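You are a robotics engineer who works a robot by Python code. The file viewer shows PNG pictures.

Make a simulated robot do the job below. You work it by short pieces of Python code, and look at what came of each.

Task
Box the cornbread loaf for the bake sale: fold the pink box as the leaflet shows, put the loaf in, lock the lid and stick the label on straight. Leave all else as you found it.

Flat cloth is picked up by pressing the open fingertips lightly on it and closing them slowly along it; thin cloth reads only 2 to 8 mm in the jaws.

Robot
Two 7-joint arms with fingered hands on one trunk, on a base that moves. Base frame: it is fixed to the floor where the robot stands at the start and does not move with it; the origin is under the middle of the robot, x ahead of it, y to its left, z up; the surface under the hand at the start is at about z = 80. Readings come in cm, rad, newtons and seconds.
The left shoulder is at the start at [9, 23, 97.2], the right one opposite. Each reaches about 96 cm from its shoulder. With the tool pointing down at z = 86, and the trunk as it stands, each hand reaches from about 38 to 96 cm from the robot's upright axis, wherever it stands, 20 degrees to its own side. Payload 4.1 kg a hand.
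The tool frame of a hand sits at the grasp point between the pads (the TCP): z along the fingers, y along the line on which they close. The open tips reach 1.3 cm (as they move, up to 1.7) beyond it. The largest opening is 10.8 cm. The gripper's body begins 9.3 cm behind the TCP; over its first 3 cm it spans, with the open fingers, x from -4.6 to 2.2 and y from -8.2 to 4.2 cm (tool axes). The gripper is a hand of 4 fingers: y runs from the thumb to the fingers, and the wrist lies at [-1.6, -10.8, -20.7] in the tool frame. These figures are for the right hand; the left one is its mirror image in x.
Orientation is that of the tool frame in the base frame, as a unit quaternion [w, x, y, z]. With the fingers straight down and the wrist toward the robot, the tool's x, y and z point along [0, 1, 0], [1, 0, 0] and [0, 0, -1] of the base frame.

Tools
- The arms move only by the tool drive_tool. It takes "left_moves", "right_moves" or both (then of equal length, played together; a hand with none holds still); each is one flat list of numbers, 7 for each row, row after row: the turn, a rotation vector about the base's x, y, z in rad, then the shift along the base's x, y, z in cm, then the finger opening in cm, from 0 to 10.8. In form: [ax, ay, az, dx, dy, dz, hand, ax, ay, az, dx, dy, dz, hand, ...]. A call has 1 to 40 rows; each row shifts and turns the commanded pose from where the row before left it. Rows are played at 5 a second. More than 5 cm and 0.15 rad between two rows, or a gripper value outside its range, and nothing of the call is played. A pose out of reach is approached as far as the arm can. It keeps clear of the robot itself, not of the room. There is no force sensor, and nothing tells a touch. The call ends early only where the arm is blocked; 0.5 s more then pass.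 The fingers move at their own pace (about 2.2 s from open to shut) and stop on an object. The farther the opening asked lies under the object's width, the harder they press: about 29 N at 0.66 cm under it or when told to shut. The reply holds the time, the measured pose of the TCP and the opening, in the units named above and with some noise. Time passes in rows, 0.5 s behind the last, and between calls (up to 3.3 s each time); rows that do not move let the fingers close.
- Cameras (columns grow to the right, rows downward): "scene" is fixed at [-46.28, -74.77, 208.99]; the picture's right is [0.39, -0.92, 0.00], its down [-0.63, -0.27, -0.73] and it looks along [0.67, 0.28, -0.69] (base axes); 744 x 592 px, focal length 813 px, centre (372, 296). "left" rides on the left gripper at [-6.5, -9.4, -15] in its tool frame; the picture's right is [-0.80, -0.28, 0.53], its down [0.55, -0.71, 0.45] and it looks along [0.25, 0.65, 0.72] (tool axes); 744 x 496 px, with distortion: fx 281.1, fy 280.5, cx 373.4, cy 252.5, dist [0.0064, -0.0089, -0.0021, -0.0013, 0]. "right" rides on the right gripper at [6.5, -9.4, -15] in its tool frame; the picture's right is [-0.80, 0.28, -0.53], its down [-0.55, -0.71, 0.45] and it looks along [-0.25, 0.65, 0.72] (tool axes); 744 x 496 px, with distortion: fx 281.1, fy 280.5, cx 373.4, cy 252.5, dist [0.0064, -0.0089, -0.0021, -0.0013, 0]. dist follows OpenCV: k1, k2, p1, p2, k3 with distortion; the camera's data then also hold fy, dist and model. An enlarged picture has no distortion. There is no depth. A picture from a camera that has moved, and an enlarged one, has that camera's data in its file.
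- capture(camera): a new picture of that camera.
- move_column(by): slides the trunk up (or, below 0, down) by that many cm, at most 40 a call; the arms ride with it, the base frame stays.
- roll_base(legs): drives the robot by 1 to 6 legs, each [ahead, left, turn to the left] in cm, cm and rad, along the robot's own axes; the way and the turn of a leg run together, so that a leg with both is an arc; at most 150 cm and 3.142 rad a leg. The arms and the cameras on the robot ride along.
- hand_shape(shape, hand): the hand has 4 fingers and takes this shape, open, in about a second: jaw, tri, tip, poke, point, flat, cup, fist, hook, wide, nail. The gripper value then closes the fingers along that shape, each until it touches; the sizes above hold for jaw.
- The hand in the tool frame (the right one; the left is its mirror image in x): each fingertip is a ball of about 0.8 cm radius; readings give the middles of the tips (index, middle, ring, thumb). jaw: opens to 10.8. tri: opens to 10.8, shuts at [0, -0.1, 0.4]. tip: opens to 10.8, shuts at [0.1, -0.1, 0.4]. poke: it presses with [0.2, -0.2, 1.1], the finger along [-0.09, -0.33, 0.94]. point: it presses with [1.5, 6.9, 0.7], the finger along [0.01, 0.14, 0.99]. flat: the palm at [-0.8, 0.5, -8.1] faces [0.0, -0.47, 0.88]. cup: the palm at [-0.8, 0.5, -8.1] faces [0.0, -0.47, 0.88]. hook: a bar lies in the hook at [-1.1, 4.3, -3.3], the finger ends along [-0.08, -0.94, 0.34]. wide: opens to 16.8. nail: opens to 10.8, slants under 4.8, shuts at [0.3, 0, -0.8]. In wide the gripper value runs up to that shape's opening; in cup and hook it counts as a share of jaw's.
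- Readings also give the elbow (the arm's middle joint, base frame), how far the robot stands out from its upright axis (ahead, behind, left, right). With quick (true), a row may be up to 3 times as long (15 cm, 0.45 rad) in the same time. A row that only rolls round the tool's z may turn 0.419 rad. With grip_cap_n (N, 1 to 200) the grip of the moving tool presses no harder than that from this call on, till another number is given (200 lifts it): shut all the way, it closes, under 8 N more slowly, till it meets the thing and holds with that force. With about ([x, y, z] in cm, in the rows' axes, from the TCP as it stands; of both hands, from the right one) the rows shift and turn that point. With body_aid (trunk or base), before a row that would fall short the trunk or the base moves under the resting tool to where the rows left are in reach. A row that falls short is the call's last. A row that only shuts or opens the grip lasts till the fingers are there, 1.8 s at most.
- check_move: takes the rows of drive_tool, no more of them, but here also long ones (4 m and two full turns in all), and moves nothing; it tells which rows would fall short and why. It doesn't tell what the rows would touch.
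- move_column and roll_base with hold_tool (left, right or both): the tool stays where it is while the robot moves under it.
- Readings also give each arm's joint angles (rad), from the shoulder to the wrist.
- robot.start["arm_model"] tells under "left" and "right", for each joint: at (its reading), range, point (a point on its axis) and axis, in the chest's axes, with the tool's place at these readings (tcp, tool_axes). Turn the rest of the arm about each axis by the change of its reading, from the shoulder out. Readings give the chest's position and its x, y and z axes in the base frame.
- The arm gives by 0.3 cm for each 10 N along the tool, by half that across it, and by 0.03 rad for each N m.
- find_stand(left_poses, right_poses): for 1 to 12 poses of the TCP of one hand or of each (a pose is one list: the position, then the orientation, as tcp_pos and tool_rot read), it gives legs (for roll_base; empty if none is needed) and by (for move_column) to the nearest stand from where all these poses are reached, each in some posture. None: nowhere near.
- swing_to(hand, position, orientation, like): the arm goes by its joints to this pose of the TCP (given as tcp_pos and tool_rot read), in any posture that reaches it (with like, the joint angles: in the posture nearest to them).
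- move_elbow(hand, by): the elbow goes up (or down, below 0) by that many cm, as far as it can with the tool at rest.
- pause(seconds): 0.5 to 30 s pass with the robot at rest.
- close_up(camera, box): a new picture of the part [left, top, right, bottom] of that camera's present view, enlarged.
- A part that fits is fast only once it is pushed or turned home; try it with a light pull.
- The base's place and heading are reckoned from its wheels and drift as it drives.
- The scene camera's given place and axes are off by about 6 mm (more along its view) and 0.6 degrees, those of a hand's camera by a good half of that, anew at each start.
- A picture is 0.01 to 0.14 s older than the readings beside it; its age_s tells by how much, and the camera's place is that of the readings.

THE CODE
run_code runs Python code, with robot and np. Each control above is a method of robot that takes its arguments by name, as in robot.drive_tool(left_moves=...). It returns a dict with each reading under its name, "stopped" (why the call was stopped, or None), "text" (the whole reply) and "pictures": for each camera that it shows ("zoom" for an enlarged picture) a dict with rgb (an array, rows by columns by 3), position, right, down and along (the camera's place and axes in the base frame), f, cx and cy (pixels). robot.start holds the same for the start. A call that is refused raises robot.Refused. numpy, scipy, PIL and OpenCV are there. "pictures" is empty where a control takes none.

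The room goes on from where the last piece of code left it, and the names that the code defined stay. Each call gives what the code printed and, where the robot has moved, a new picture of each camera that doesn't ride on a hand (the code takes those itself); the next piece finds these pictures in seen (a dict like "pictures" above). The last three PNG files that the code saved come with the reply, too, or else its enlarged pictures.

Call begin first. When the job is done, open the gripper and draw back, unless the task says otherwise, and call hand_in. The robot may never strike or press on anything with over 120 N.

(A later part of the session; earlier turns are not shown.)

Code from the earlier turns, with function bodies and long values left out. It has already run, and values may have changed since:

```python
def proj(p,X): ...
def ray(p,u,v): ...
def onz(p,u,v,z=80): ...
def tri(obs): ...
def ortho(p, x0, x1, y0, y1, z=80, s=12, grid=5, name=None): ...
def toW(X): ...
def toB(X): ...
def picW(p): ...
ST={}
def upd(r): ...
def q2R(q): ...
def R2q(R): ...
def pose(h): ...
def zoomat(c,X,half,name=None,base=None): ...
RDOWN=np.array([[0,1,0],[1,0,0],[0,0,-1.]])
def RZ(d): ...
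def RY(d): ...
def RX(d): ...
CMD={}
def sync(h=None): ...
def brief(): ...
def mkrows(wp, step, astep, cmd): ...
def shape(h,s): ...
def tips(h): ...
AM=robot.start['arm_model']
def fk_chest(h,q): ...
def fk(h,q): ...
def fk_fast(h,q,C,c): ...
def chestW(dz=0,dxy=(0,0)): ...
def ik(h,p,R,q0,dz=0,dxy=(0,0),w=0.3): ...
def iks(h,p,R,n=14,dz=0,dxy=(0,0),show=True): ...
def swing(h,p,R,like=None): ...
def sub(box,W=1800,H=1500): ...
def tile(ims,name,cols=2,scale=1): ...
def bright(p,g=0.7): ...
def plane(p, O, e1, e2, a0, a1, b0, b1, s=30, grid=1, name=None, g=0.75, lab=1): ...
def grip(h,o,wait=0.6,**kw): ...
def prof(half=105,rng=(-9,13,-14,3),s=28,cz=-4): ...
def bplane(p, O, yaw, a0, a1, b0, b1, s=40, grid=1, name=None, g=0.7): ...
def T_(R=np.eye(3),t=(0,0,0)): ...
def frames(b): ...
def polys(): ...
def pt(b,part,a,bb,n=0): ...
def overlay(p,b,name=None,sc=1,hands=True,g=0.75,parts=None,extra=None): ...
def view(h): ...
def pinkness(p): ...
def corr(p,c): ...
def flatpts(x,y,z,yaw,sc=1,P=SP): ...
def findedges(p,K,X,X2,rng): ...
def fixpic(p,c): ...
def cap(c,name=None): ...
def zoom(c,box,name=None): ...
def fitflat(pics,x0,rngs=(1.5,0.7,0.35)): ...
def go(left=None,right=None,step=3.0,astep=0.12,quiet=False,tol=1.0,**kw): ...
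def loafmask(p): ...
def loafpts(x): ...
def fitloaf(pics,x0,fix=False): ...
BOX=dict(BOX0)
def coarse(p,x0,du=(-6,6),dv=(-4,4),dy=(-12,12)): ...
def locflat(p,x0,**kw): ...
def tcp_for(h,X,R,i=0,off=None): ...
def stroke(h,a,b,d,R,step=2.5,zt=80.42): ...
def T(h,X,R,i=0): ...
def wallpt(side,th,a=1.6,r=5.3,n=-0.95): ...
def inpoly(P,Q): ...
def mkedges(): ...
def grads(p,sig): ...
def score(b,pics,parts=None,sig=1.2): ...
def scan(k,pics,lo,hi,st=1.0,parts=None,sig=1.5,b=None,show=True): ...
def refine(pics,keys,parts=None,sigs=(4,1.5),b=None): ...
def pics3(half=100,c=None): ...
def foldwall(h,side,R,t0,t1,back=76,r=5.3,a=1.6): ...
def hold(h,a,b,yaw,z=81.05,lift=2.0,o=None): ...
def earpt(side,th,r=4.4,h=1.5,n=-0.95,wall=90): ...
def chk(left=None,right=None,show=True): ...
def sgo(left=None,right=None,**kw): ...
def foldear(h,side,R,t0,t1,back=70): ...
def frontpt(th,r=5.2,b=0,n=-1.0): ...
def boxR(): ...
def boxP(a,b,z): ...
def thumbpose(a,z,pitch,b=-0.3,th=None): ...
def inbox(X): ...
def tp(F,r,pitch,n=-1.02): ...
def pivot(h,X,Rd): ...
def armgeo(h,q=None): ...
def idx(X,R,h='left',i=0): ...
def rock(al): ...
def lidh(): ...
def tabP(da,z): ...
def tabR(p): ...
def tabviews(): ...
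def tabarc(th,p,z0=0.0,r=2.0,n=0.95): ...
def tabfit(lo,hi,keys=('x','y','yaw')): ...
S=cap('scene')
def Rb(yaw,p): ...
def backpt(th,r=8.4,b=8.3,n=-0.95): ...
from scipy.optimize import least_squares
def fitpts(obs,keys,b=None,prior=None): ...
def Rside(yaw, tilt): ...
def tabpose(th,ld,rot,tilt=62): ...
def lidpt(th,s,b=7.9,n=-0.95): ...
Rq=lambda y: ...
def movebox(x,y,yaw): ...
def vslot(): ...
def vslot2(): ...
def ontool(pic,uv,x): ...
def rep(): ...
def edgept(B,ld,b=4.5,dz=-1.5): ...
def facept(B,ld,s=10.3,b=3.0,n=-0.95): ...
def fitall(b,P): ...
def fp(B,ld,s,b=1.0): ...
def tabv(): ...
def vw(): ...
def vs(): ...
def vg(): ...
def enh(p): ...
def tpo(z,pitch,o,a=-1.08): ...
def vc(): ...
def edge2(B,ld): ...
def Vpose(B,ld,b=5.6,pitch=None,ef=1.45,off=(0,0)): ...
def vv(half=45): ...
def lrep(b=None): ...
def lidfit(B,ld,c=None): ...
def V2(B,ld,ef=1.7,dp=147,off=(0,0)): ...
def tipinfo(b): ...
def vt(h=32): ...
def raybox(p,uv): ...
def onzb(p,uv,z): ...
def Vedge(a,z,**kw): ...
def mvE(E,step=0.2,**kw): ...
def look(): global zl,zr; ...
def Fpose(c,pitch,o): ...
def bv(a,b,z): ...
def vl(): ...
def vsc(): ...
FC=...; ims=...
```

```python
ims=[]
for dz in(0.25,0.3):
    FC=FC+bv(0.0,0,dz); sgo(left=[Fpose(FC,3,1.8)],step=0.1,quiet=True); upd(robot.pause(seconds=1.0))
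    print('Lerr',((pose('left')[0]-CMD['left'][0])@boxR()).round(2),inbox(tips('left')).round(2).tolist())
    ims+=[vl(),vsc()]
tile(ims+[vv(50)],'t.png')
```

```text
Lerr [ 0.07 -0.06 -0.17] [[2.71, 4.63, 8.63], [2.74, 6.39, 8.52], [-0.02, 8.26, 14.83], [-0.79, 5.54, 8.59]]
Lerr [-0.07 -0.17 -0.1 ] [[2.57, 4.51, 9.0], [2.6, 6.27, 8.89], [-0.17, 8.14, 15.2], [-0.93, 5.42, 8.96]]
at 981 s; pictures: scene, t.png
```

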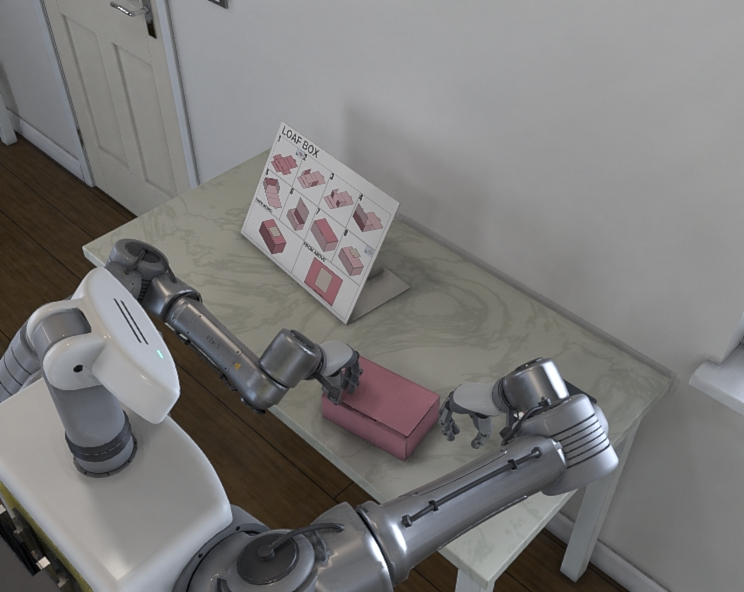

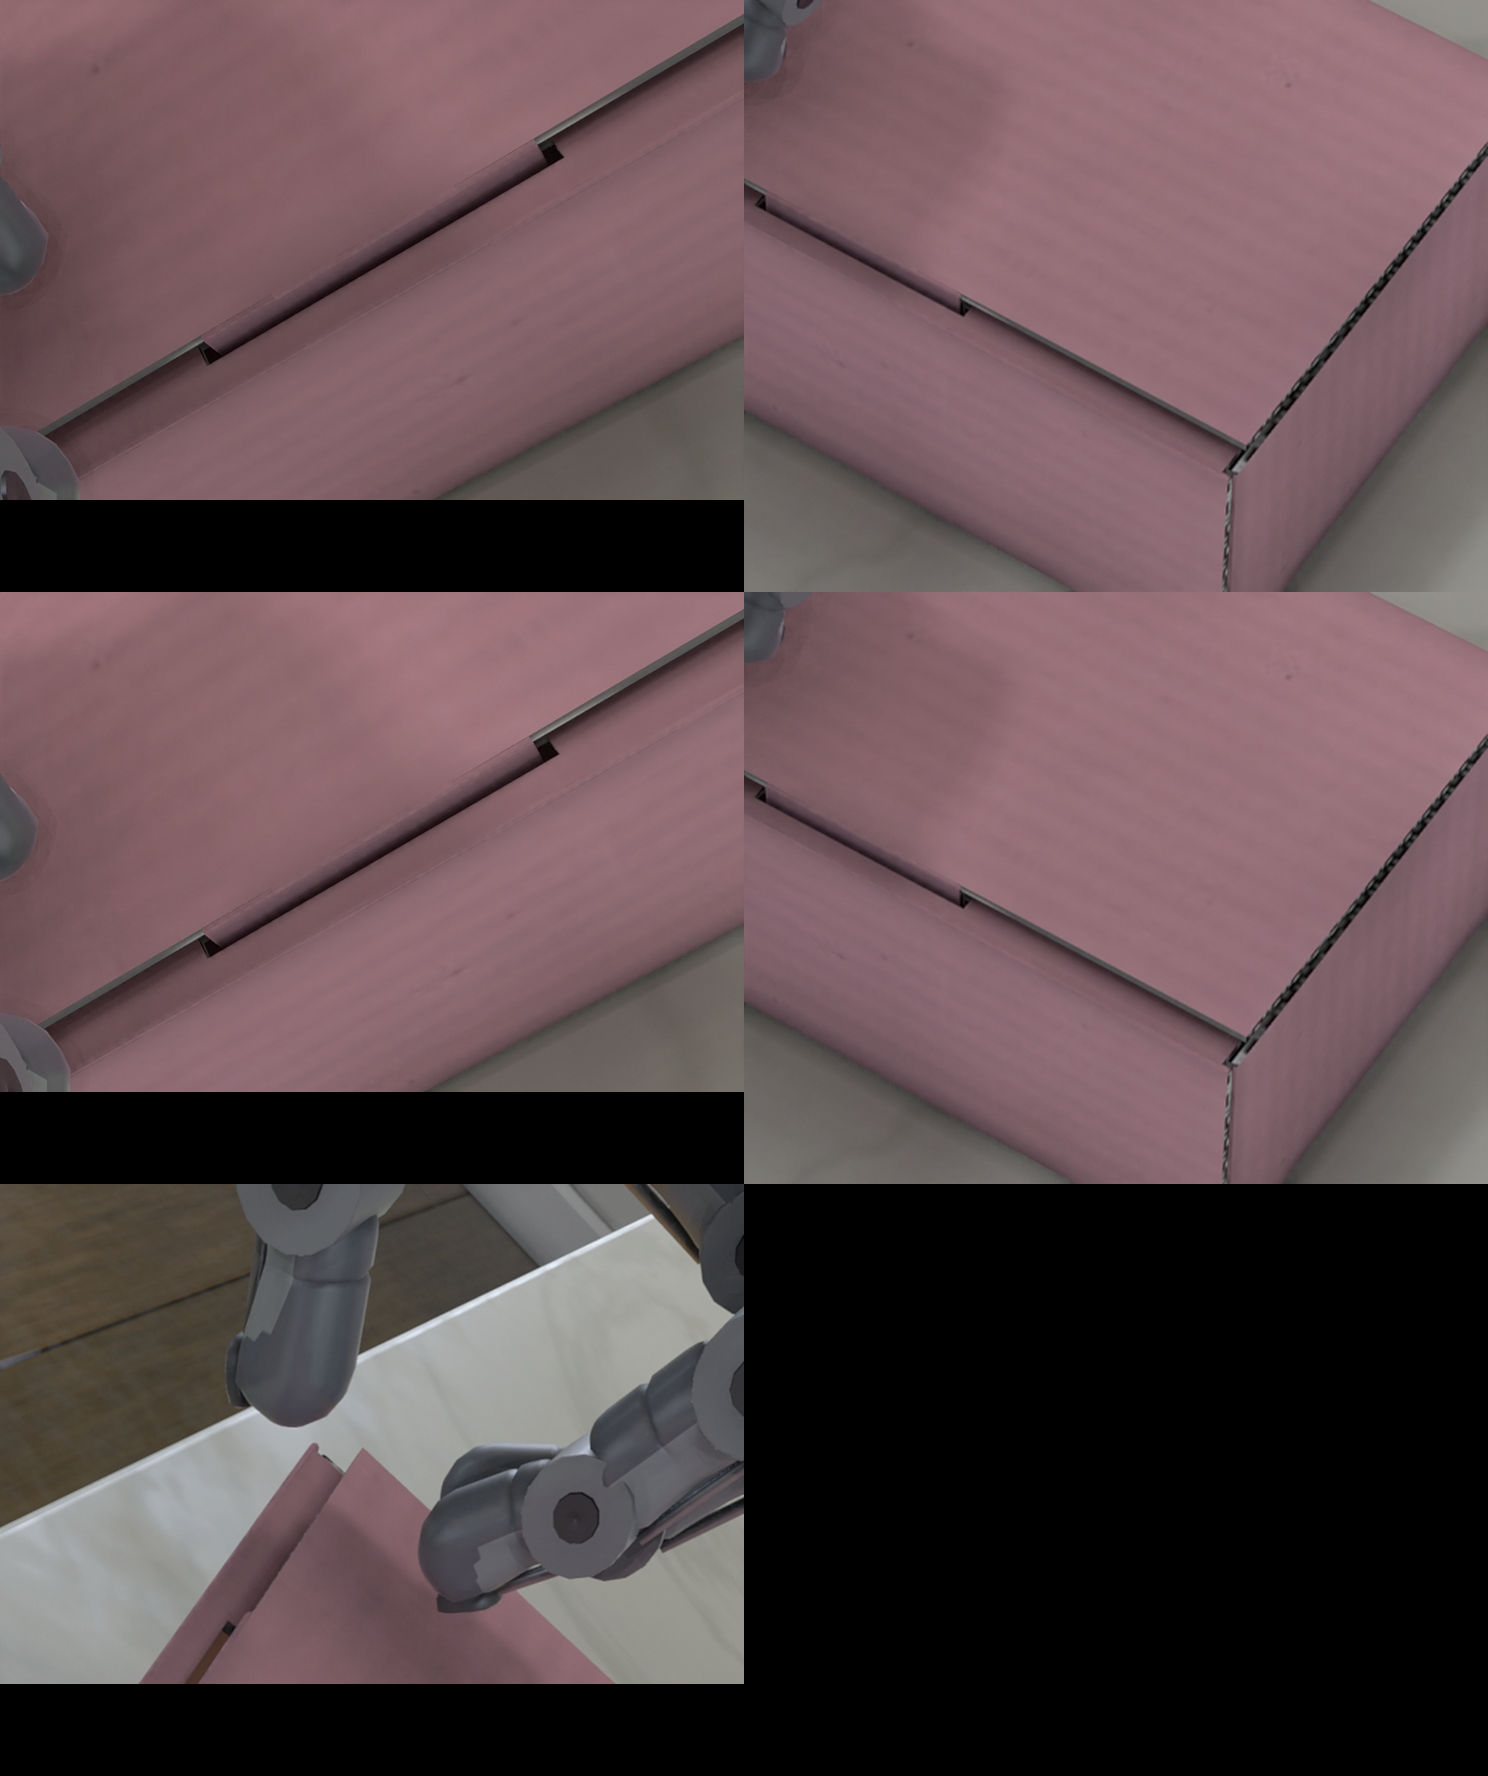

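```python
p,R,o=CMD['left']
sgo(left=[(p+[0,0,4],R),(boxP(4,13,14),boxR()@RZ(-20)@RDOWN)],step=2,quiet=True)
sgo(right=[(boxP(6,-20,14),boxR()@RZ(70)@RY(-8)@RDOWN),(np.array([18,-34,96.]),RZ(10)@RY(-10)@RDOWN)],step=2.5)
BOX.update(B=89.5,lid=89.3,tab=92)
P=pics3(100,np.array([12,-3,86]))
LC=np.array([31,-29,87.5])
tile([overlay(P[0],BOX),overlay(P[1],None),overlay(P[2],BOX),overlay(zoomat('scene',LC,50,base=S),None),overlay(zoomat('right',LC,90),None)],'t.png')
```

```text
left tcp [ 7.8   8.52 94.28] err [ 0.25 -0.25  0.13] rot err [-0.1 -0.2 -0.1] open 1.79 tri q [ 0.94  1.21 -1.34  2.28  0.51 -1.1   1.39] elb [-19.  42. 121.]
right tcp [ 17.71 -34.02  96.15] err [-0.29 -0.02  0.15] rot err [-0.1 -0.3  0.1] open 2.53 tri q [ 1.44  1.13 -1.94  2.02  0.26 -0.78  1.82] elb [-13. -63. 131.]
at 987 s; pictures: scene, t.png
```

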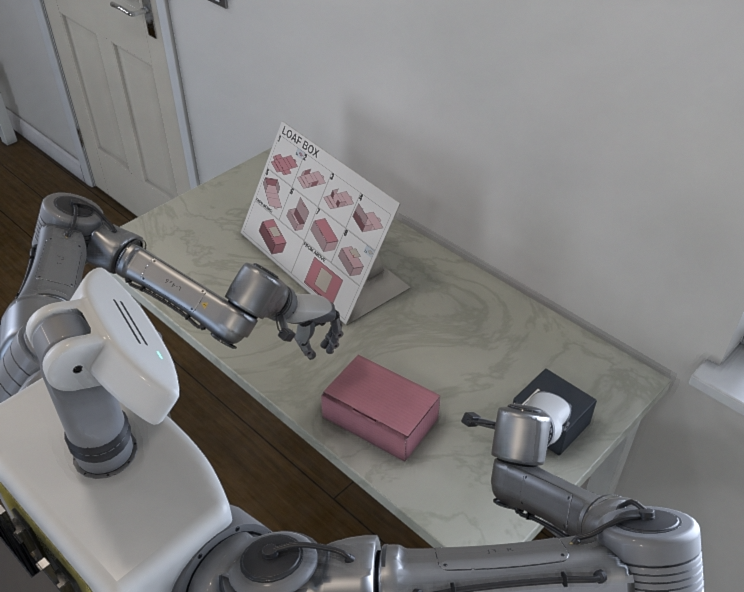

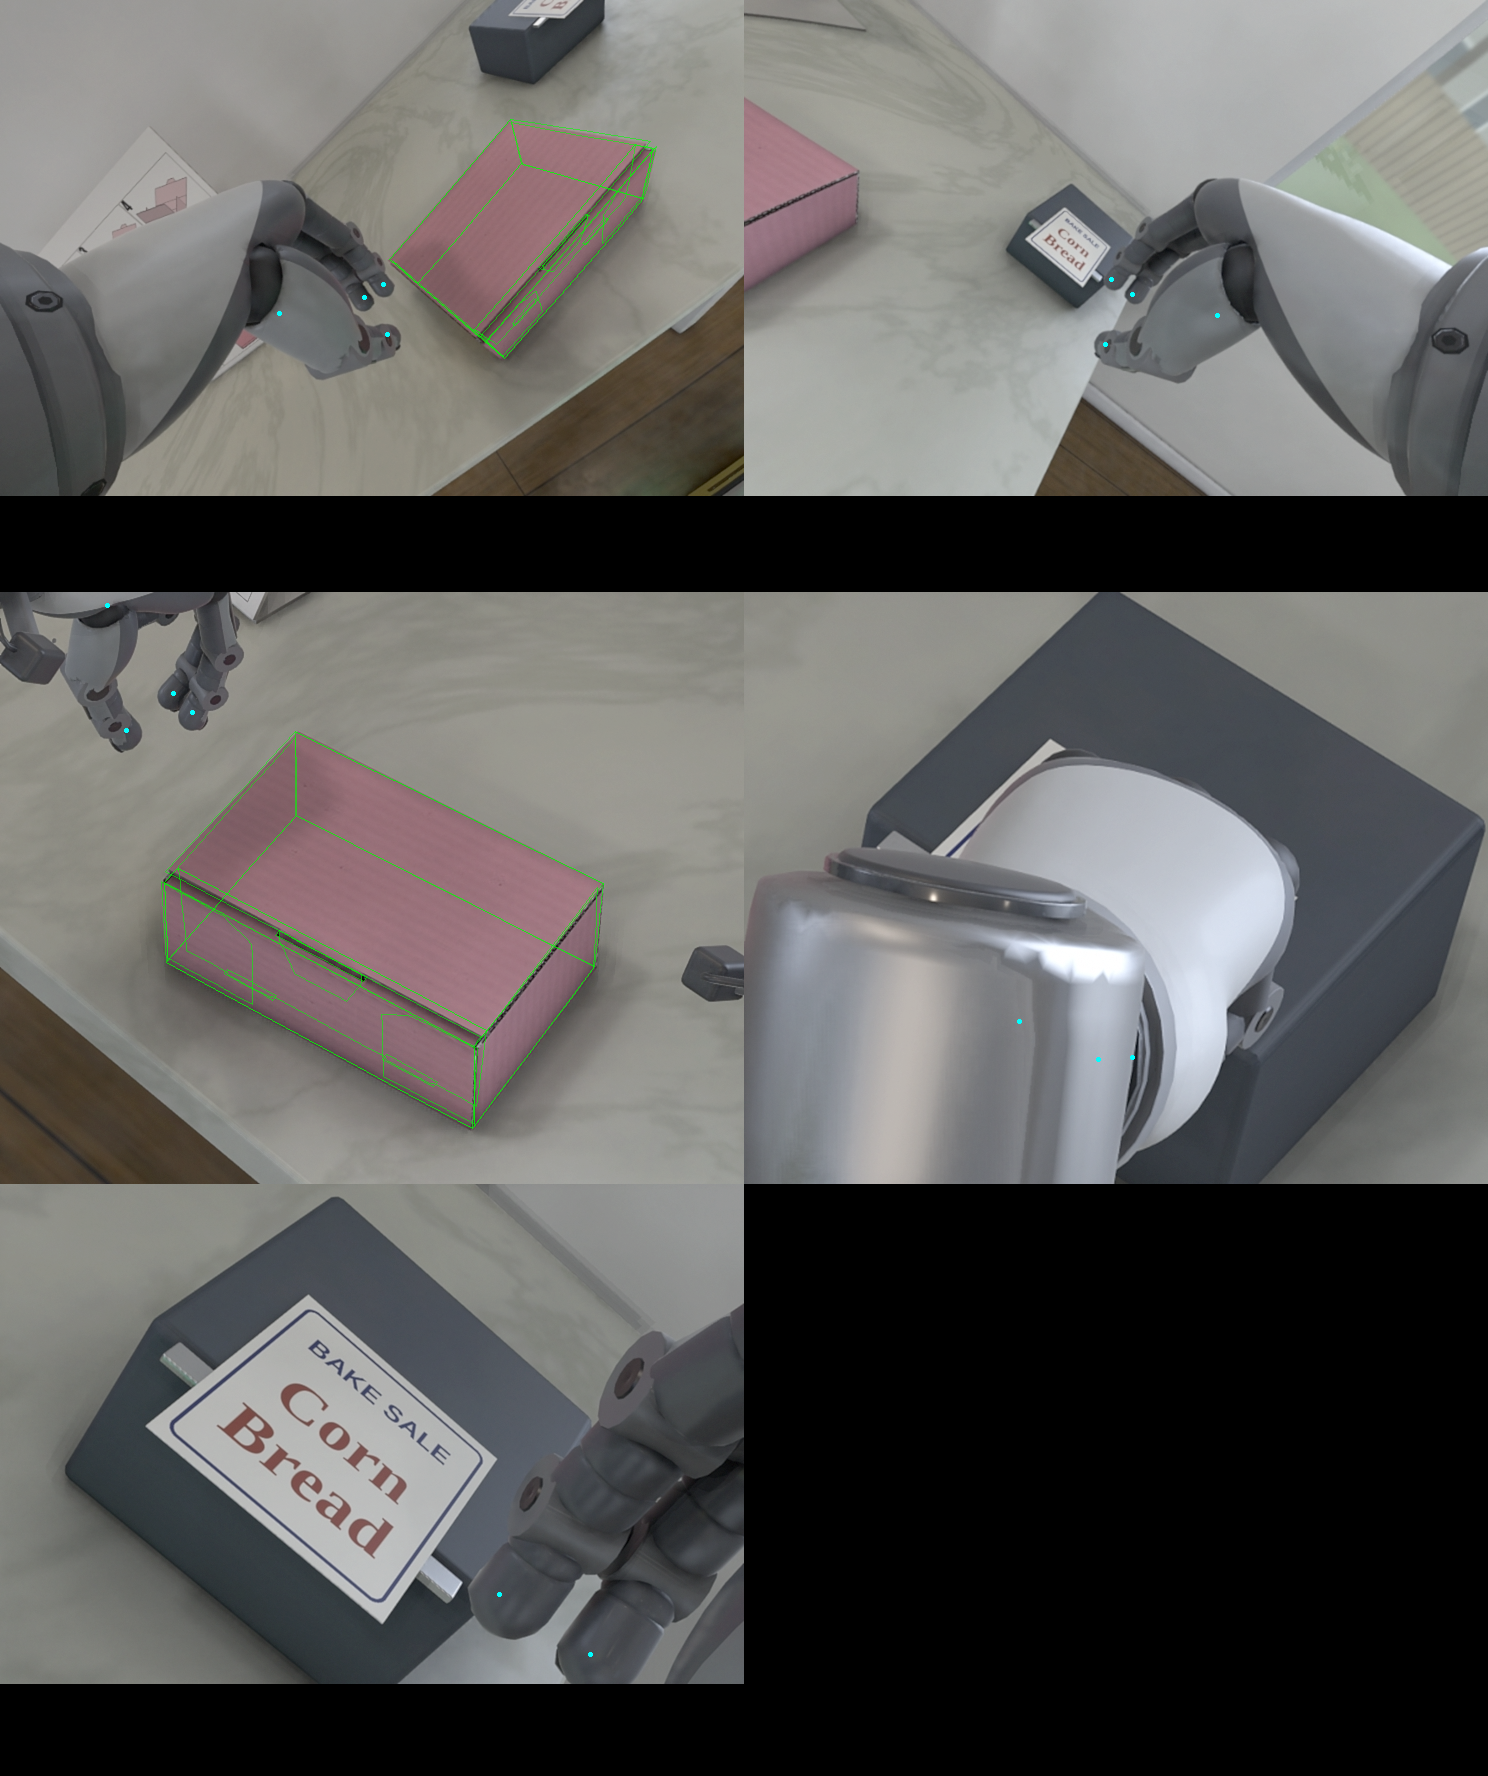

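```python
LV=[zoomat('right',LC,90)]
for p,R in[(np.array([24,-36,95.]),RZ(10)@RY(15)@RDOWN),(np.array([22,-20,95.]),RZ(-40)@RY(0)@RDOWN),(np.array([16,-24,88.]),RZ(-25)@RY(-35)@RDOWN)]:
    if chk(right=[(p+[0,0,3],R),(p,R)]):
        sgo(right=[(p+[0,0,3],R),(p,R)],step=2.5,quiet=True); upd(robot.pause(seconds=0.5))
        LV.append(zoomat('right',LC,90))
LV.append(zoomat('scene',LC,50,base=S))
tile([overlay(p,None,hands=False) for p in LV],'t.png')
```

```text
['every row is in reach']
['every row is in reach']
['every row is in reach']
at 996 s; pictures: scene, t.png
```

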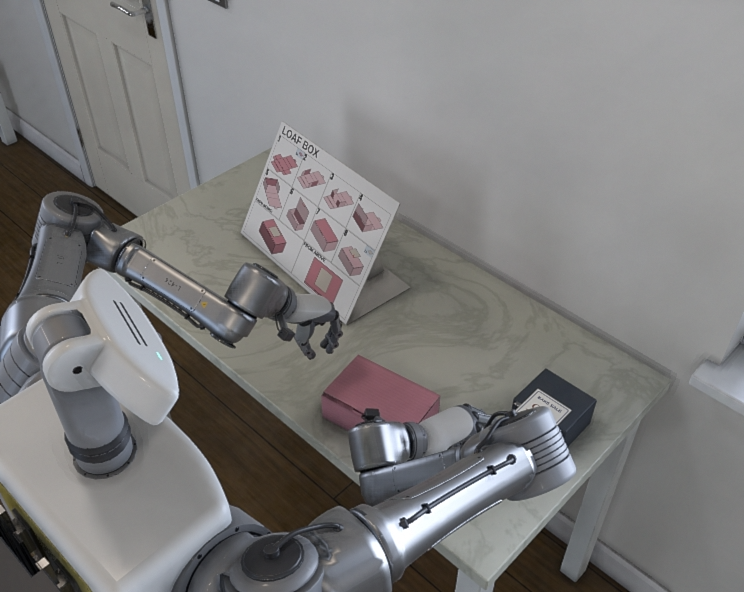

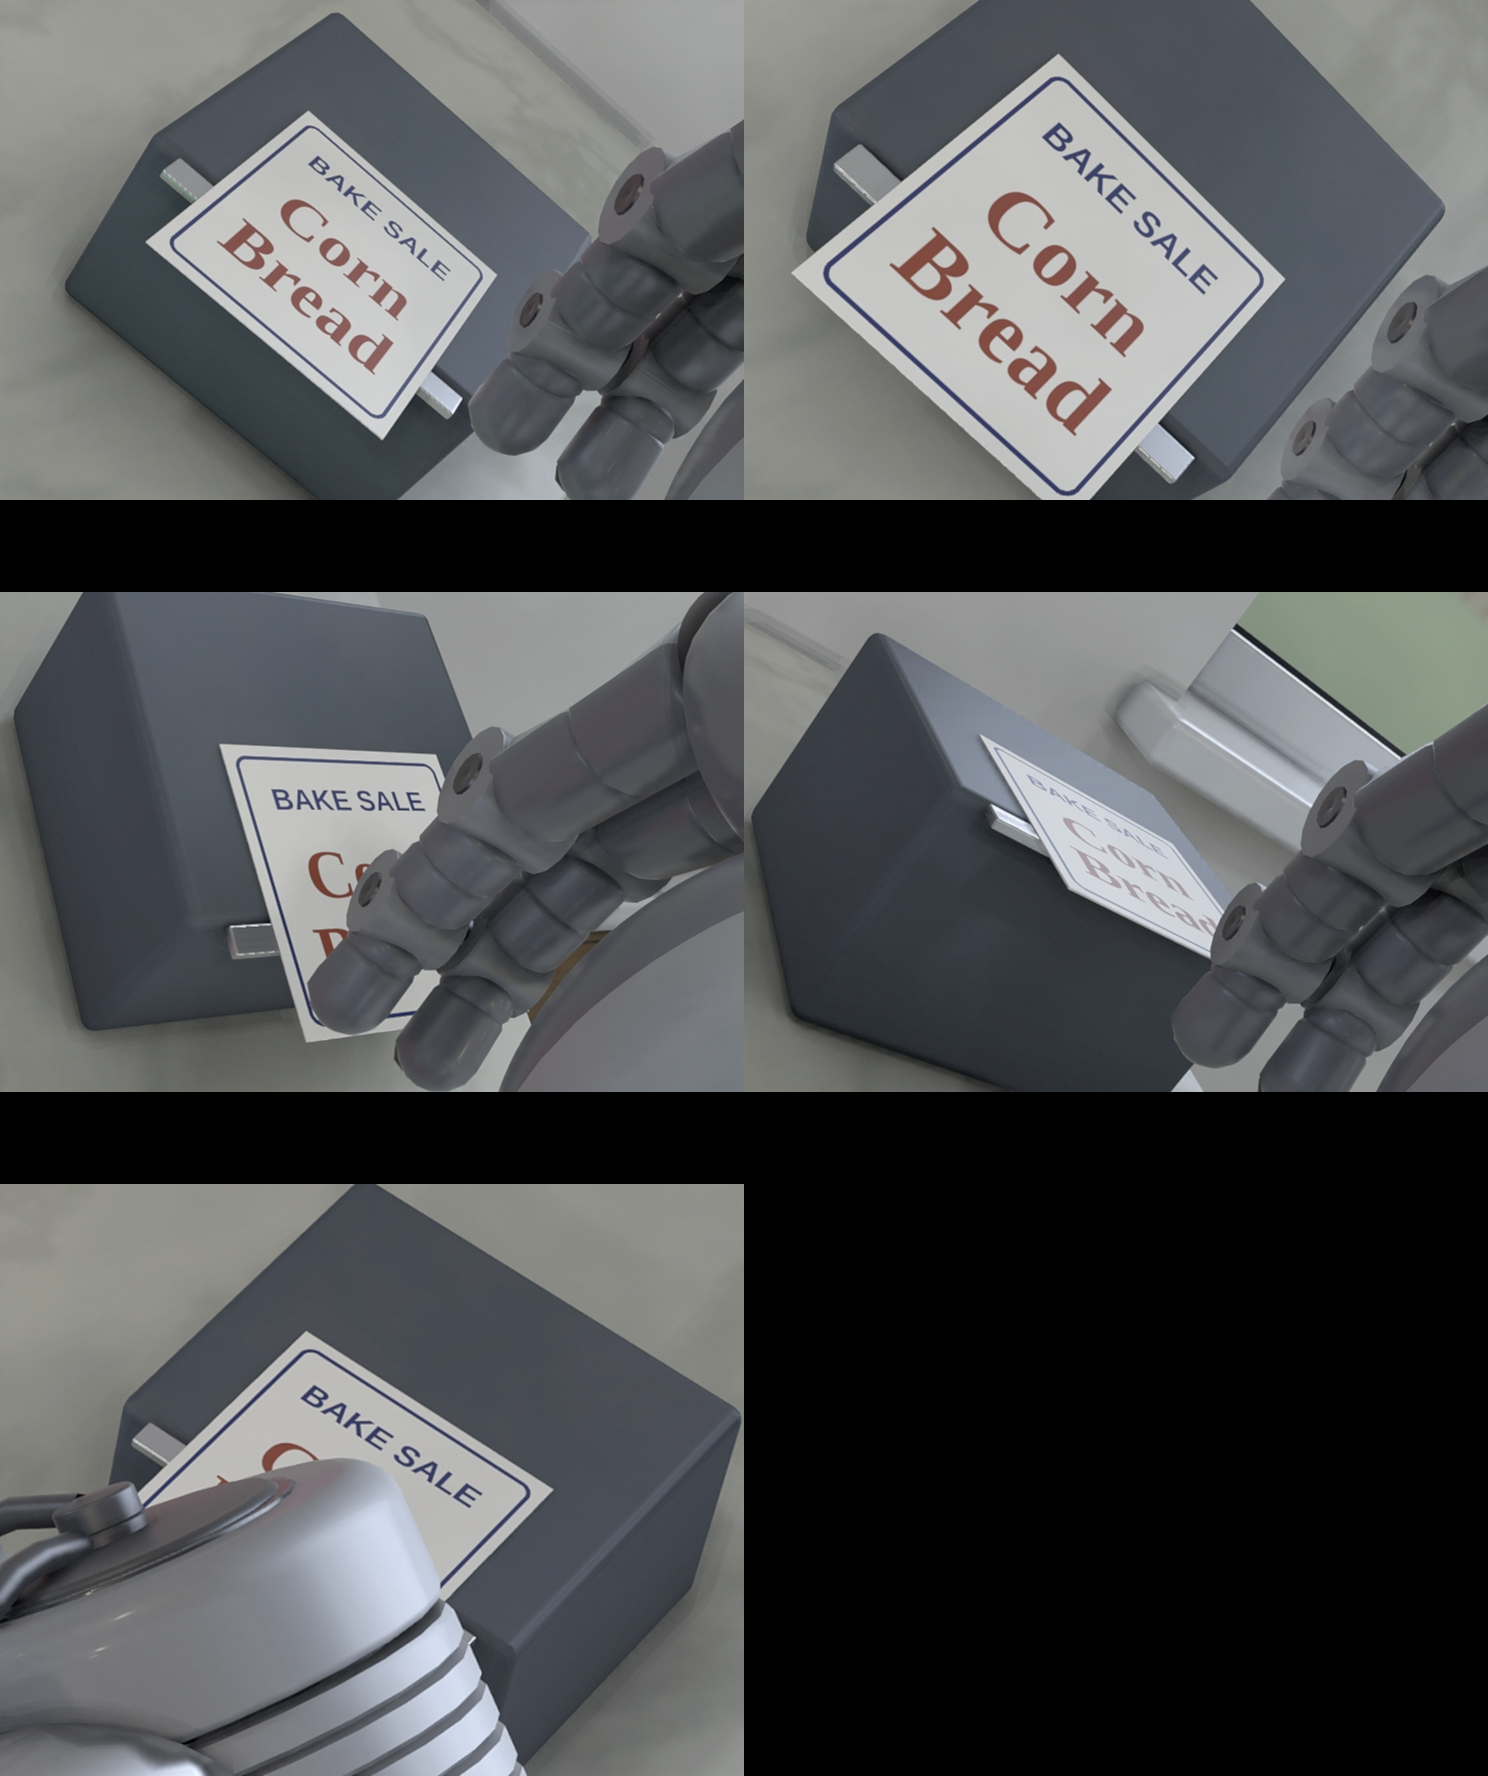

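```python
# corners: BL (back-left), BR, FR, FL
obs={0:{'BL':(309,111),'BR':(497,275),'FR':(383,439),'FL':(146,242)},
1:{'BL':(315,54),'BR':(541,279),'FL':(48,273)},
2:{'BL':(220,152),'BR':(435,162),'FL':(305,450)},
3:{'BL':(236,143),'FL':(325,297)},
4:{'BL':(306,147),'BR':(553,306)}}
def labc(x):
    c=np.array(x[:3]); R=RZ(x[3]); l,w=x[4]/2,x[5]/2
    return {k:c+R@np.array(v) for k,v in dict(BL=(l,w,0),BR=(l,-w,0),FR=(-l,-w,0),FL=(-l,w,0)).items()}
def res(x,use):
    C=labc(x); r=[]
    for i in use:
        for k,uv in obs[i].items():
            p=LV[i]; d=np.linalg.norm(C[k]-p['position'])
            r+=list((np.ravel(proj(p,C[k]))[:2]-uv)*d/p['f'])
    return np.array(r)
for use in([0,1,2,3],[0,1,2,3,4],[0,1],[1,3],[1]):
    s=least_squares(res,[31,-29,87.5,0,8.5,7.5],args=(use,)); print(use,s.x.round(2),np.abs(s.fun).max().round(2))
LAB=least_squares(res,[31,-29,87.5,0,8.5,7.5],args=([0,1,2,3],)).x
print({k:v.round(2).tolist() for k,v in labc(LAB).items()})
def tri2(o):
    A=np.zeros((3,3));b=np.zeros(3)
    for p,uv in o:
        d=ray(p,*uv); M=np.eye(3)-np.outer(d,d); A+=M; b+=M@p['position']
    return np.linalg.solve(A,b)
RL=RZ(LAB[3])
for nm,o in dict(barFL=[(LV[0],(161,174)),(LV[1],(91,165)),(LV[2],(231,362)),(LV[3],(248,222))],barBL=[(LV[0],(179,158)),(LV[1],(116,144)),(LV[2],(228,334)),(LV[3],(245,211))],barFR=[(LV[0],(452,415)),(LV[1],(429,481))],topFL=[(LV[0],(156,137)),(LV[1],(92,110)),(LV[2],(190,325)),(LV[3],(218,192))],topBL=[(LV[0],(336,13)),(LV[3],(133,41))]).items():
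    X=tri2(o); print(nm,X.round(2),((X-LAB[:3])@RL).round(2))
```

```text
[0, 1, 2, 3] [ 29.58 -28.59  87.65   0.39   8.39   7.51] 0.13
[0, 1, 2, 3, 4] [ 29.62 -28.62  87.63   0.29   8.43   7.54] 0.14
[0, 1] [ 29.49 -28.57  87.74   0.41   8.34   7.51] 0.06
[1, 3] [ 29.5  -28.62  87.64   0.39   8.35   7.49] 0.06
[1] [ 17.52 -30.37 111.65   2.04  -0.     0.  ] 0.0
{'BL': [33.75, -24.81, 87.65], 'BR': [33.8, -32.31, 87.65], 'FR': [25.42, -32.37, 87.65], 'FL': [25.37, -24.86, 87.65]}
barFL [ 27.84 -23.61  87.45] [-1.71  4.99 -0.2 ]
barBL [ 28.53 -23.64  87.56] [-1.02  4.96 -0.1 ]
barFR [ 27.73 -33.5   87.67] [-1.89 -4.9   0.02]
topFL [ 28.75 -22.79  87.52] [-0.8   5.81 -0.13]
topBL [ 38.98 -22.73  87.53] [ 9.44  5.8  -0.12]
at 996 s; pictures: none, as the robot has not moved
```

```python
LAB[:3]=[29.53,-28.6,87.66]; LAB[4]=8.37; LAB[5]=7.5
RL=RZ(LAB[3])
def labP(x,y,z): return LAB[:3]+RL@np.array([x-LAB[4]/2,y,z])   # x from the front edge
q=np.array(ST['right_joint angles'])
for nm,p,R in[('pre',labP(-5,0,2),RL@RY(-55)@RDOWN),('pick55',labP(1.2,0,0),RL@RY(-55)@RDOWN),('pick62',labP(1.2,0,0),RL@RY(-62)@RDOWN),('pick70',labP(1.2,0,0),RL@RY(-70)@RDOWN),('lift',labP(0,0,8),RL@RY(-62)@RDOWN),('mid',boxP(6,-12,15),boxR()@RY(-62)@RDOWN),('pl62',boxP(4,0,10.3),boxR()@RY(-62)@RDOWN),('pl72',boxP(3.7,0,9.3),boxR()@RY(-72)@RDOWN)]:
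    q,e,mg,pts=ik('right',p,R,q,w=0.05); g_=armgeo('right',q); print(nm,q.round(2),round(e,2),round(mg,2),{k:v.round(0).tolist() for k,v in g_.items()},'cam',(p+R@[6.5,-9.4,-15]).round(0))
brief(); print({k:v.round(0).tolist() for k,v in armgeo('right').items()}); print(AM['right']['range'])
```

```text
pre [ 1.14  0.73 -2.07  1.64 -0.61 -1.51  2.47] 0.0 0.49 {'wrist': [-3.0, -30.0, 93.0], 'fore': [-3.0, -36.0, 89.0], 'cap': [-3.0, -39.0, 86.0], 'top': [-3.0, -27.0, 95.0], 'j5': [-4.0, -49.0, 106.0], 'elbow': [-8.0, -54.0, 115.0]} cam [  3. -22.  91.]
pick55 [ 0.96  0.69 -1.75  1.36 -0.75 -1.23  2.4 ] 0.0 0.6 {'wrist': [3.0, -30.0, 91.0], 'fore': [4.0, -35.0, 86.0], 'cap': [4.0, -38.0, 84.0], 'top': [3.0, -27.0, 94.0], 'j5': [-4.0, -50.0, 102.0], 'elbow': [-10.0, -54.0, 110.0]} cam [  9. -22.  89.]
pick62 [ 0.79  0.63 -1.49  1.24 -1.03 -1.17  2.38] 0.0 0.62 {'wrist': [3.0, -30.0, 88.0], 'fore': [4.0, -35.0, 83.0], 'cap': [4.0, -38.0, 81.0], 'top': [3.0, -27.0, 91.0], 'j5': [-7.0, -49.0, 97.0], 'elbow': [-14.0, -54.0, 104.0]} cam [  9. -22.  86.]
pick70 [ 0.66  0.55 -1.25  1.1  -1.36 -1.12  2.46] 0.0 0.55 {'wrist': [3.0, -30.0, 85.0], 'fore': [5.0, -35.0, 81.0], 'cap': [5.0, -39.0, 78.0], 'top': [3.0, -27.0, 87.0], 'j5': [-9.0, -48.0, 93.0], 'elbow': [-17.0, -52.0, 100.0]} cam [  9. -22.  84.]
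lift [ 0.59  0.64 -1.04  1.49 -1.11 -0.96  2.02] 0.0 0.99 {'wrist': [2.0, -30.0, 96.0], 'fore': [3.0, -33.0, 90.0], 'cap': [4.0, -35.0, 86.0], 'top': [1.0, -28.0, 100.0], 'j5': [-11.0, -50.0, 96.0], 'elbow': [-19.0, -56.0, 100.0]} cam [  8. -22.  94.]
mid [ 0.4   0.45 -1.01  1.7  -1.25 -0.91  1.77] 0.0 0.82 {'wrist': [-9.0, -21.0, 95.0], 'fore': [-7.0, -22.0, 89.0], 'cap': [-7.0, -23.0, 85.0], 'top': [-10.0, -20.0, 100.0], 'j5': [-18.0, -42.0, 90.0], 'elbow': [-25.0, -50.0, 94.0]} cam [ -5. -12.  94.]
pl62 [ 0.4   0.19 -1.14  1.47 -1.39 -1.03  1.8 ] 0.0 0.59 {'wrist': [-13.0, -10.0, 91.0], 'fore': [-12.0, -11.0, 84.0], 'cap': [-11.0, -12.0, 81.0], 'top': [-14.0, -9.0, 95.0], 'j5': [-20.0, -32.0, 87.0], 'elbow': [-25.0, -41.0, 91.0]} cam [-9. -1. 89.]
pl72 [ 0.44  0.19 -1.2   1.32 -1.6  -1.14  2.06] 0.0 0.6 {'wrist': [-13.0, -10.0, 86.0], 'fore': [-10.0, -12.0, 80.0], 'cap': [-9.0, -14.0, 77.0], 'top': [-14.0, -8.0, 89.0], 'j5': [-19.0, -32.0, 86.0], 'elbow': [-24.0, -40.0, 92.0]} cam [-8. -1. 85.]
left tcp [ 7.6   8.65 94.32] err [ 0.05 -0.12  0.17] rot err [-0.1 -0.3 -0.1] open 1.79 tri q [ 0.95  1.22 -1.35  2.29  0.51 -1.1   1.39] elb [-19.  42. 121.]
right tcp [ 15.71 -23.99  88.19] err [-0.29  0.01  0.19] rot err [-0.5 -0.1 -0.2] open 2.52 tri q [ 1.4   0.46 -2.15  1.86  0.31 -1.83  2.6 ] elb [ -3. -43. 121.]
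{'wrist': [-4.0, -16.0, 99.0], 'fore': [-7.0, -21.0, 96.0], 'cap': [-9.0, -24.0, 94.0], 'top': [-2.0, -13.0, 101.0], 'j5': [-2.0, -36.0, 112.0], 'elbow': [-2.0, -42.0, 121.0]}
[[-1.15192, 2.96706], [-0.40143, 2.56563], [-2.56563, 2.56563], [0.03491, 2.51327], [-2.86234, 2.86234], [-2.00713, 2.00713], [-3.00197, 3.00197]]
at 996 s; pictures: none, as the robot has not moved
```

```python
def lowz(h,q):
    g=armgeo(h,q); d=g['cap']-g['top']; d/=np.linalg.norm(d); r=4.9*np.sqrt(1-d[2]**2)
    return min(g['cap'][2]-r,g['top'][2]-r,g['fore'][2]-4.9),g
rng=np.random.default_rng(0); rg=np.array(AM['right']['range'])
for pit in(52,62):
    p,R=labP(1.2,0,0),RL@RY(-pit)@RDOWN; out=[]
    for t in range(60):
        q0=rg[:,0]+(rg[:,1]-rg[:,0])*rng.random(7)
        q,e,mg,_=ik('right',p,R,q0,w=0.0)
        if e<0.05 and mg>0.1: out.append((lowz('right',q)[0],mg,q))
    out.sort(key=lambda x:-x[0]); print('pitch',pit)
    for l,mg,q in out[::max(1,len(out)//14)]:
        g=lowz('right',q)[1]; print(' ',round(l,1),round(mg,2),q.round(2),'cap',g['cap'].round(0),'elb',g['elbow'].round(0))
```

```text
pitch 52
  86.8 0.43 [ 0.52  0.57 -0.75  1.67  2.43  0.82 -1.69] cap [  4. -32. 102.] elb [-20. -54.  98.]
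  86.5 0.44 [ 0.48  0.52 -0.67  1.66  2.43  0.77 -1.76] cap [  4. -32. 102.] elb [-22. -53.  97.]
  86.4 0.43 [ 0.45  0.5  -0.62  1.66  2.43  0.74 -1.8 ] cap [  4. -33. 102.] elb [-22. -52.  96.]
  86.0 0.42 [ 0.41  0.44 -0.53  1.66  2.44  0.67 -1.9 ] cap [  4. -34. 102.] elb [-24. -51.  95.]
  85.8 0.28 [ 0.99  0.72 -1.48  1.65  2.58  1.22 -1.16] cap [  4. -26. 101.] elb [-10. -55. 112.]
  82.0 0.45 [ 1.18  0.67 -2.07  1.42 -0.53 -1.32  2.55] cap [  4. -39.  86.] elb [ -7. -52. 115.]
  81.6 0.52 [ 1.11  0.69 -1.96  1.41 -0.59 -1.28  2.48] cap [  4. -39.  85.] elb [ -8. -53. 114.]
  81.1 0.62 [ 0.99  0.7  -1.77  1.4  -0.68 -1.21  2.38] cap [  4. -38.  85.] elb [-10. -54. 111.]
  81.0 0.64 [ 0.98  0.7  -1.74  1.39 -0.7  -1.19  2.36] cap [  4. -38.  84.] elb [-10. -55. 110.]
  80.8 0.68 [ 0.93  0.7  -1.66  1.39 -0.74 -1.16  2.32] cap [  4. -38.  84.] elb [-11. -55. 109.]
  80.6 0.31 [ 0.26 -0.1   0.07  1.31 -1.88 -0.03  1.78] cap [  3. -33.  82.] elb [-29. -33.  89.]
  80.5 0.75 [ 0.37  0.35 -0.6   1.31 -1.25 -0.55  1.79] cap [  3. -33.  82.] elb [-25. -47.  93.]
  80.5 0.31 [ 0.26 -0.09  0.05  1.3  -1.82 -0.04  1.73] cap [  3. -32.  82.] elb [-29. -33.  89.]
  80.5 0.59 [ 0.3   0.19 -0.37  1.3  -1.38 -0.38  1.69] cap [  3. -32.  81.] elb [-27. -43.  90.]
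  80.5 0.59 [ 0.3   0.19 -0.37  1.3  -1.38 -0.38  1.69] cap [  3. -32.  81.] elb [-27. -43.  90.]
  80.5 0.57 [ 0.3   0.17 -0.34  1.3  -1.4  -0.35  1.68] cap [  3. -32.  81.] elb [-28. -42.  90.]
  80.5 0.52 [ 0.28  0.11 -0.26  1.3  -1.45 -0.29  1.65] cap [  3. -31.  81.] elb [-28. -40.  90.]
  80.5 0.82 [ 0.77  0.68 -1.4   1.37 -0.86 -1.04  2.19] cap [  3. -36.  83.] elb [-15. -55. 105.]
  80.3 0.89 [ 0.68  0.64 -1.24  1.36 -0.93 -0.96  2.11] cap [  3. -36.  83.] elb [-17. -55. 102.]
  80.3 0.89 [ 0.47  0.49 -0.84  1.33 -1.12 -0.72  1.91] cap [  3. -34.  82.] elb [-22. -51.  96.]
  80.3 0.12 [ 0.29 -0.28  0.23  1.3  -1.4   0.07  1.08] cap [  3. -25.  83.] elb [-29. -26.  91.]
  80.3 0.93 [ 0.51  0.53 -0.93  1.34 -1.08 -0.78  1.95] cap [  3. -34.  82.] elb [-21. -53.  97.]
  80.3 0.96 [ 0.61  0.6  -1.12  1.35 -0.99 -0.89  2.04] cap [  3. -35.  83.] elb [-18. -54. 100.]
pitch 62
  82.6 0.79 [ 0.36  0.38 -0.56  1.61  2.    0.63 -1.57] cap [  2. -30.  98.] elb [-25. -49.  93.]
  82.2 0.75 [ 0.56  0.58 -0.93  1.61  2.11  0.94 -1.36] cap [  2. -28.  98.] elb [-19. -54.  99.]
  81.7 0.12 [ 0.26 -0.28  0.09  1.41  0.04  0.09 -0.33] cap [  3. -20.  91.] elb [-30. -26.  91.]
  81.6 0.47 [ 0.23  0.07 -0.11  1.6   2.07  0.19 -2.  ] cap [  2. -35.  97.] elb [-30. -39.  89.]
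  81.3 0.13 [ 0.25 -0.27  0.08  1.47  0.27  0.05 -0.55] cap [  2. -21.  93.] elb [-30. -27.  90.]
  81.2 0.13 [ 0.25 -0.27  0.08  1.48  0.34  0.04 -0.61] cap [  2. -22.  94.] elb [-31. -27.  90.]
  81.2 0.13 [ 0.25 -0.27  0.08  1.49  0.37  0.03 -0.64] cap [  2. -22.  94.] elb [-31. -27.  90.]
  81.2 0.14 [ 0.25 -0.27  0.08  1.49  0.38  0.03 -0.65] cap [  2. -22.  94.] elb [-31. -27.  90.]
  78.9 0.31 [ 1.18  0.58 -2.2   1.31 -0.56 -1.5   2.69] cap [  4. -40.  83.] elb [ -6. -49. 114.]
  78.3 0.4 [ 1.1   0.61 -2.04  1.29 -0.67 -1.43  2.61] cap [  4. -39.  83.] elb [ -8. -51. 112.]
  77.0 0.64 [ 0.77  0.63 -1.45  1.24 -1.06 -1.14  2.37] cap [  4. -38.  81.] elb [-14. -54. 104.]
  76.8 0.69 [ 0.67  0.6  -1.27  1.23 -1.17 -1.04  2.31] cap [  4. -37.  80.] elb [-17. -54. 101.]
  76.7 0.72 [ 0.6   0.56 -1.12  1.22 -1.27 -0.95  2.28] cap [  5. -37.  80.] elb [-19. -53.  99.]
  76.6 0.76 [ 0.49  0.48 -0.88  1.21 -1.45 -0.81  2.24] cap [  5. -37.  80.] elb [-21. -51.  96.]
at 996 s; pictures: none, as the robot has not moved
```

```python
q=np.array([0.6,0.6,-0.95,1.65,2.35,0.95,-1.45])
for nm,p,R in[('high',np.array([16,-30,108.]),RL@RY(-56)@RDOWN),('pre',labP(-5,0,2),RL@RY(-56)@RDOWN),('pick',labP(1.2,0,0),RL@RY(-56)@RDOWN),('lift',labP(0,0,9),RL@RY(-60)@RDOWN),('mid',boxP(6,-12,16),boxR()@RY(-62)@RDOWN),('pl62',boxP(4,0,10.3),boxR()@RY(-62)@RDOWN),('pl72',boxP(3.7,0,9.3),boxR()@RY(-72)@RDOWN),('out',boxP(-3,0,9.3),boxR()@RY(-72)@RDOWN)]:
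    q,e,mg,pts=ik('right',p,R,q,w=0.02); l,g_=lowz('right',q); print(nm,q.round(2),round(e,2),round(mg,2),round(l,1),{k:v.round(0).tolist() for k,v in g_.items()})
    if nm=='high': QH=q.copy()
p,R,o=CMD['right']
sgo(right=[(p+[-1,-2,8],R),(np.array([16,-30,108.]),RL@RY(-56)@RDOWN)],step=3)
print({k:v.round(0).tolist() for k,v in armgeo('right').items()})
```

```text
high [ 0.63  0.9  -0.71  2.32  2.8   1.27 -1.88] 0.0 0.07 104.8 {'wrist': [-7.0, -32.0, 111.0], 'fore': [-8.0, -34.0, 117.0], 'cap': [-8.0, -35.0, 121.0], 'top': [-7.0, -30.0, 106.0], 'j5': [-14.0, -54.0, 110.0], 'elbow': [-19.0, -63.0, 108.0]}
pre [ 0.45  0.65 -0.83  1.89  2.33  0.98 -1.63] 0.0 0.53 87.4 {'wrist': [-3.0, -30.0, 92.0], 'fore': [-3.0, -31.0, 99.0], 'cap': [-3.0, -31.0, 103.0], 'top': [-3.0, -30.0, 88.0], 'j5': [-16.0, -49.0, 97.0], 'elbow': [-23.0, -57.0, 98.0]}
pick [ 0.49  0.54 -0.74  1.65  2.28  0.8  -1.61] 0.0 0.58 85.5 {'wrist': [3.0, -30.0, 90.0], 'fore': [3.0, -31.0, 97.0], 'cap': [3.0, -31.0, 101.0], 'top': [4.0, -30.0, 86.0], 'j5': [-12.0, -47.0, 95.0], 'elbow': [-21.0, -53.0, 97.0]}
lift [ 0.53  0.64 -0.73  1.86  2.41  0.92 -1.71] 0.0 0.46 92.3 {'wrist': [2.0, -30.0, 98.0], 'fore': [1.0, -31.0, 104.0], 'cap': [1.0, -32.0, 108.0], 'top': [3.0, -30.0, 93.0], 'j5': [-12.0, -49.0, 100.0], 'elbow': [-20.0, -56.0, 100.0]}
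mid [ 0.45  0.52 -0.91  2.08  2.26  1.01 -1.8 ] 0.0 0.43 90.6 {'wrist': [-9.0, -21.0, 96.0], 'fore': [-9.0, -23.0, 103.0], 'cap': [-10.0, -24.0, 106.0], 'top': [-8.0, -20.0, 92.0], 'j5': [-17.0, -43.0, 96.0], 'elbow': [-23.0, -53.0, 96.0]}
pl62 [ 0.4   0.22 -1.04  1.87  2.    1.05 -1.78] 0.0 0.62 85.0 {'wrist': [-13.0, -10.0, 91.0], 'fore': [-14.0, -11.0, 97.0], 'cap': [-14.0, -12.0, 101.0], 'top': [-12.0, -9.0, 86.0], 'j5': [-20.0, -32.0, 91.0], 'elbow': [-25.0, -42.0, 91.0]}
pl72 [ 0.37  0.2  -1.12  1.74  1.68  1.07 -1.53] 0.0 0.6 79.7 {'wrist': [-13.0, -10.0, 86.0], 'fore': [-15.0, -10.0, 92.0], 'cap': [-16.0, -10.0, 95.0], 'top': [-11.0, -10.0, 81.0], 'j5': [-22.0, -31.0, 89.0], 'elbow': [-26.0, -41.0, 91.0]}
out [ 0.22  0.23 -1.16  1.89  1.58  1.07 -1.59] 0.0 0.62 79.7 {'wrist': [-19.0, -11.0, 86.0], 'fore': [-21.0, -12.0, 92.0], 'cap': [-23.0, -12.0, 95.0], 'top': [-18.0, -11.0, 81.0], 'j5': [-28.0, -33.0, 88.0], 'elbow': [-32.0, -43.0, 89.0]}
left tcp [ 7.63  8.63 94.28] err [ 0.08 -0.15  0.13] rot err [-0.1 -0.2 -0.1] open 1.79 tri q [ 0.93  1.2  -1.36  2.27  0.48 -1.09  1.4 ] elb [-19.  42. 122.]
right tcp [ 15.59 -29.81 108.27] err [-0.41  0.19  0.27] rot err [-0.5 -0.3  0.1] open 2.52 tri q [ 1.44  0.98 -2.11  2.16 -0.5  -1.64  2.3 ] elb [ -9. -60. 129.]
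{'wrist': [-8.0, -31.0, 111.0], 'fore': [-8.0, -36.0, 106.0], 'cap': [-7.0, -38.0, 103.0], 'top': [-8.0, -28.0, 114.0], 'j5': [-7.0, -52.0, 121.0], 'elbow': [-9.0, -59.0, 130.0]}
at 998 s; pictures: scene
```

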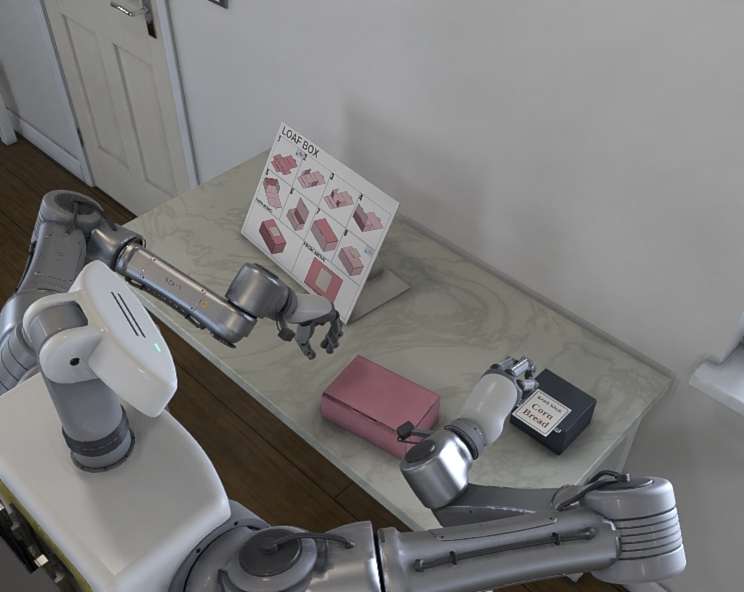

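```python
LS0=zoomat('scene',LC,50,base=S)
p,R=np.array([24,-30,109.]),RL@RY(-68)@RDOWN
q,e,mg,_=ik('right',p,R,QH,w=0.05); print(q.round(2),e,mg)
try:
    swing('right',p,R,like=q)
except robot.Refused as ex: print('refused',ex)
print({k:v.round(0).tolist() for k,v in armgeo('right').items()})
P=pics3(130,np.array([22,-18,88]))
tile([overlay(P[2],None),overlay(LS0,None)],'t.png')
```

```text
[ 0.64  0.78 -0.75  2.05  2.46  1.05 -1.71] 9.704168661885565e-05 0.40619536327886063
left tcp [ 7.6   8.6  94.33] err [ 0.05 -0.18  0.18] rot err [-0.1 -0.2 -0.1] open 1.79 tri q [ 0.93  1.21 -1.37  2.27  0.48 -1.09  1.4 ] elb [-19.  42. 122.]
right tcp [ 24.04 -30.   108.78] err [ 0.04 -0.   -0.22] rot err [ 0.2 -0.2  0.1] open 2.52 tri q [ 0.64  0.79 -0.76  2.06  2.45  1.06 -1.7 ] elb [-18. -60. 107.]
{'wrist': [1.0, -32.0, 107.0], 'fore': [-1.0, -33.0, 113.0], 'cap': [-2.0, -33.0, 117.0], 'top': [2.0, -31.0, 103.0], 'j5': [-11.0, -52.0, 108.0], 'elbow': [-18.0, -60.0, 107.0]}
at 1002 s; pictures: scene, t.png
```

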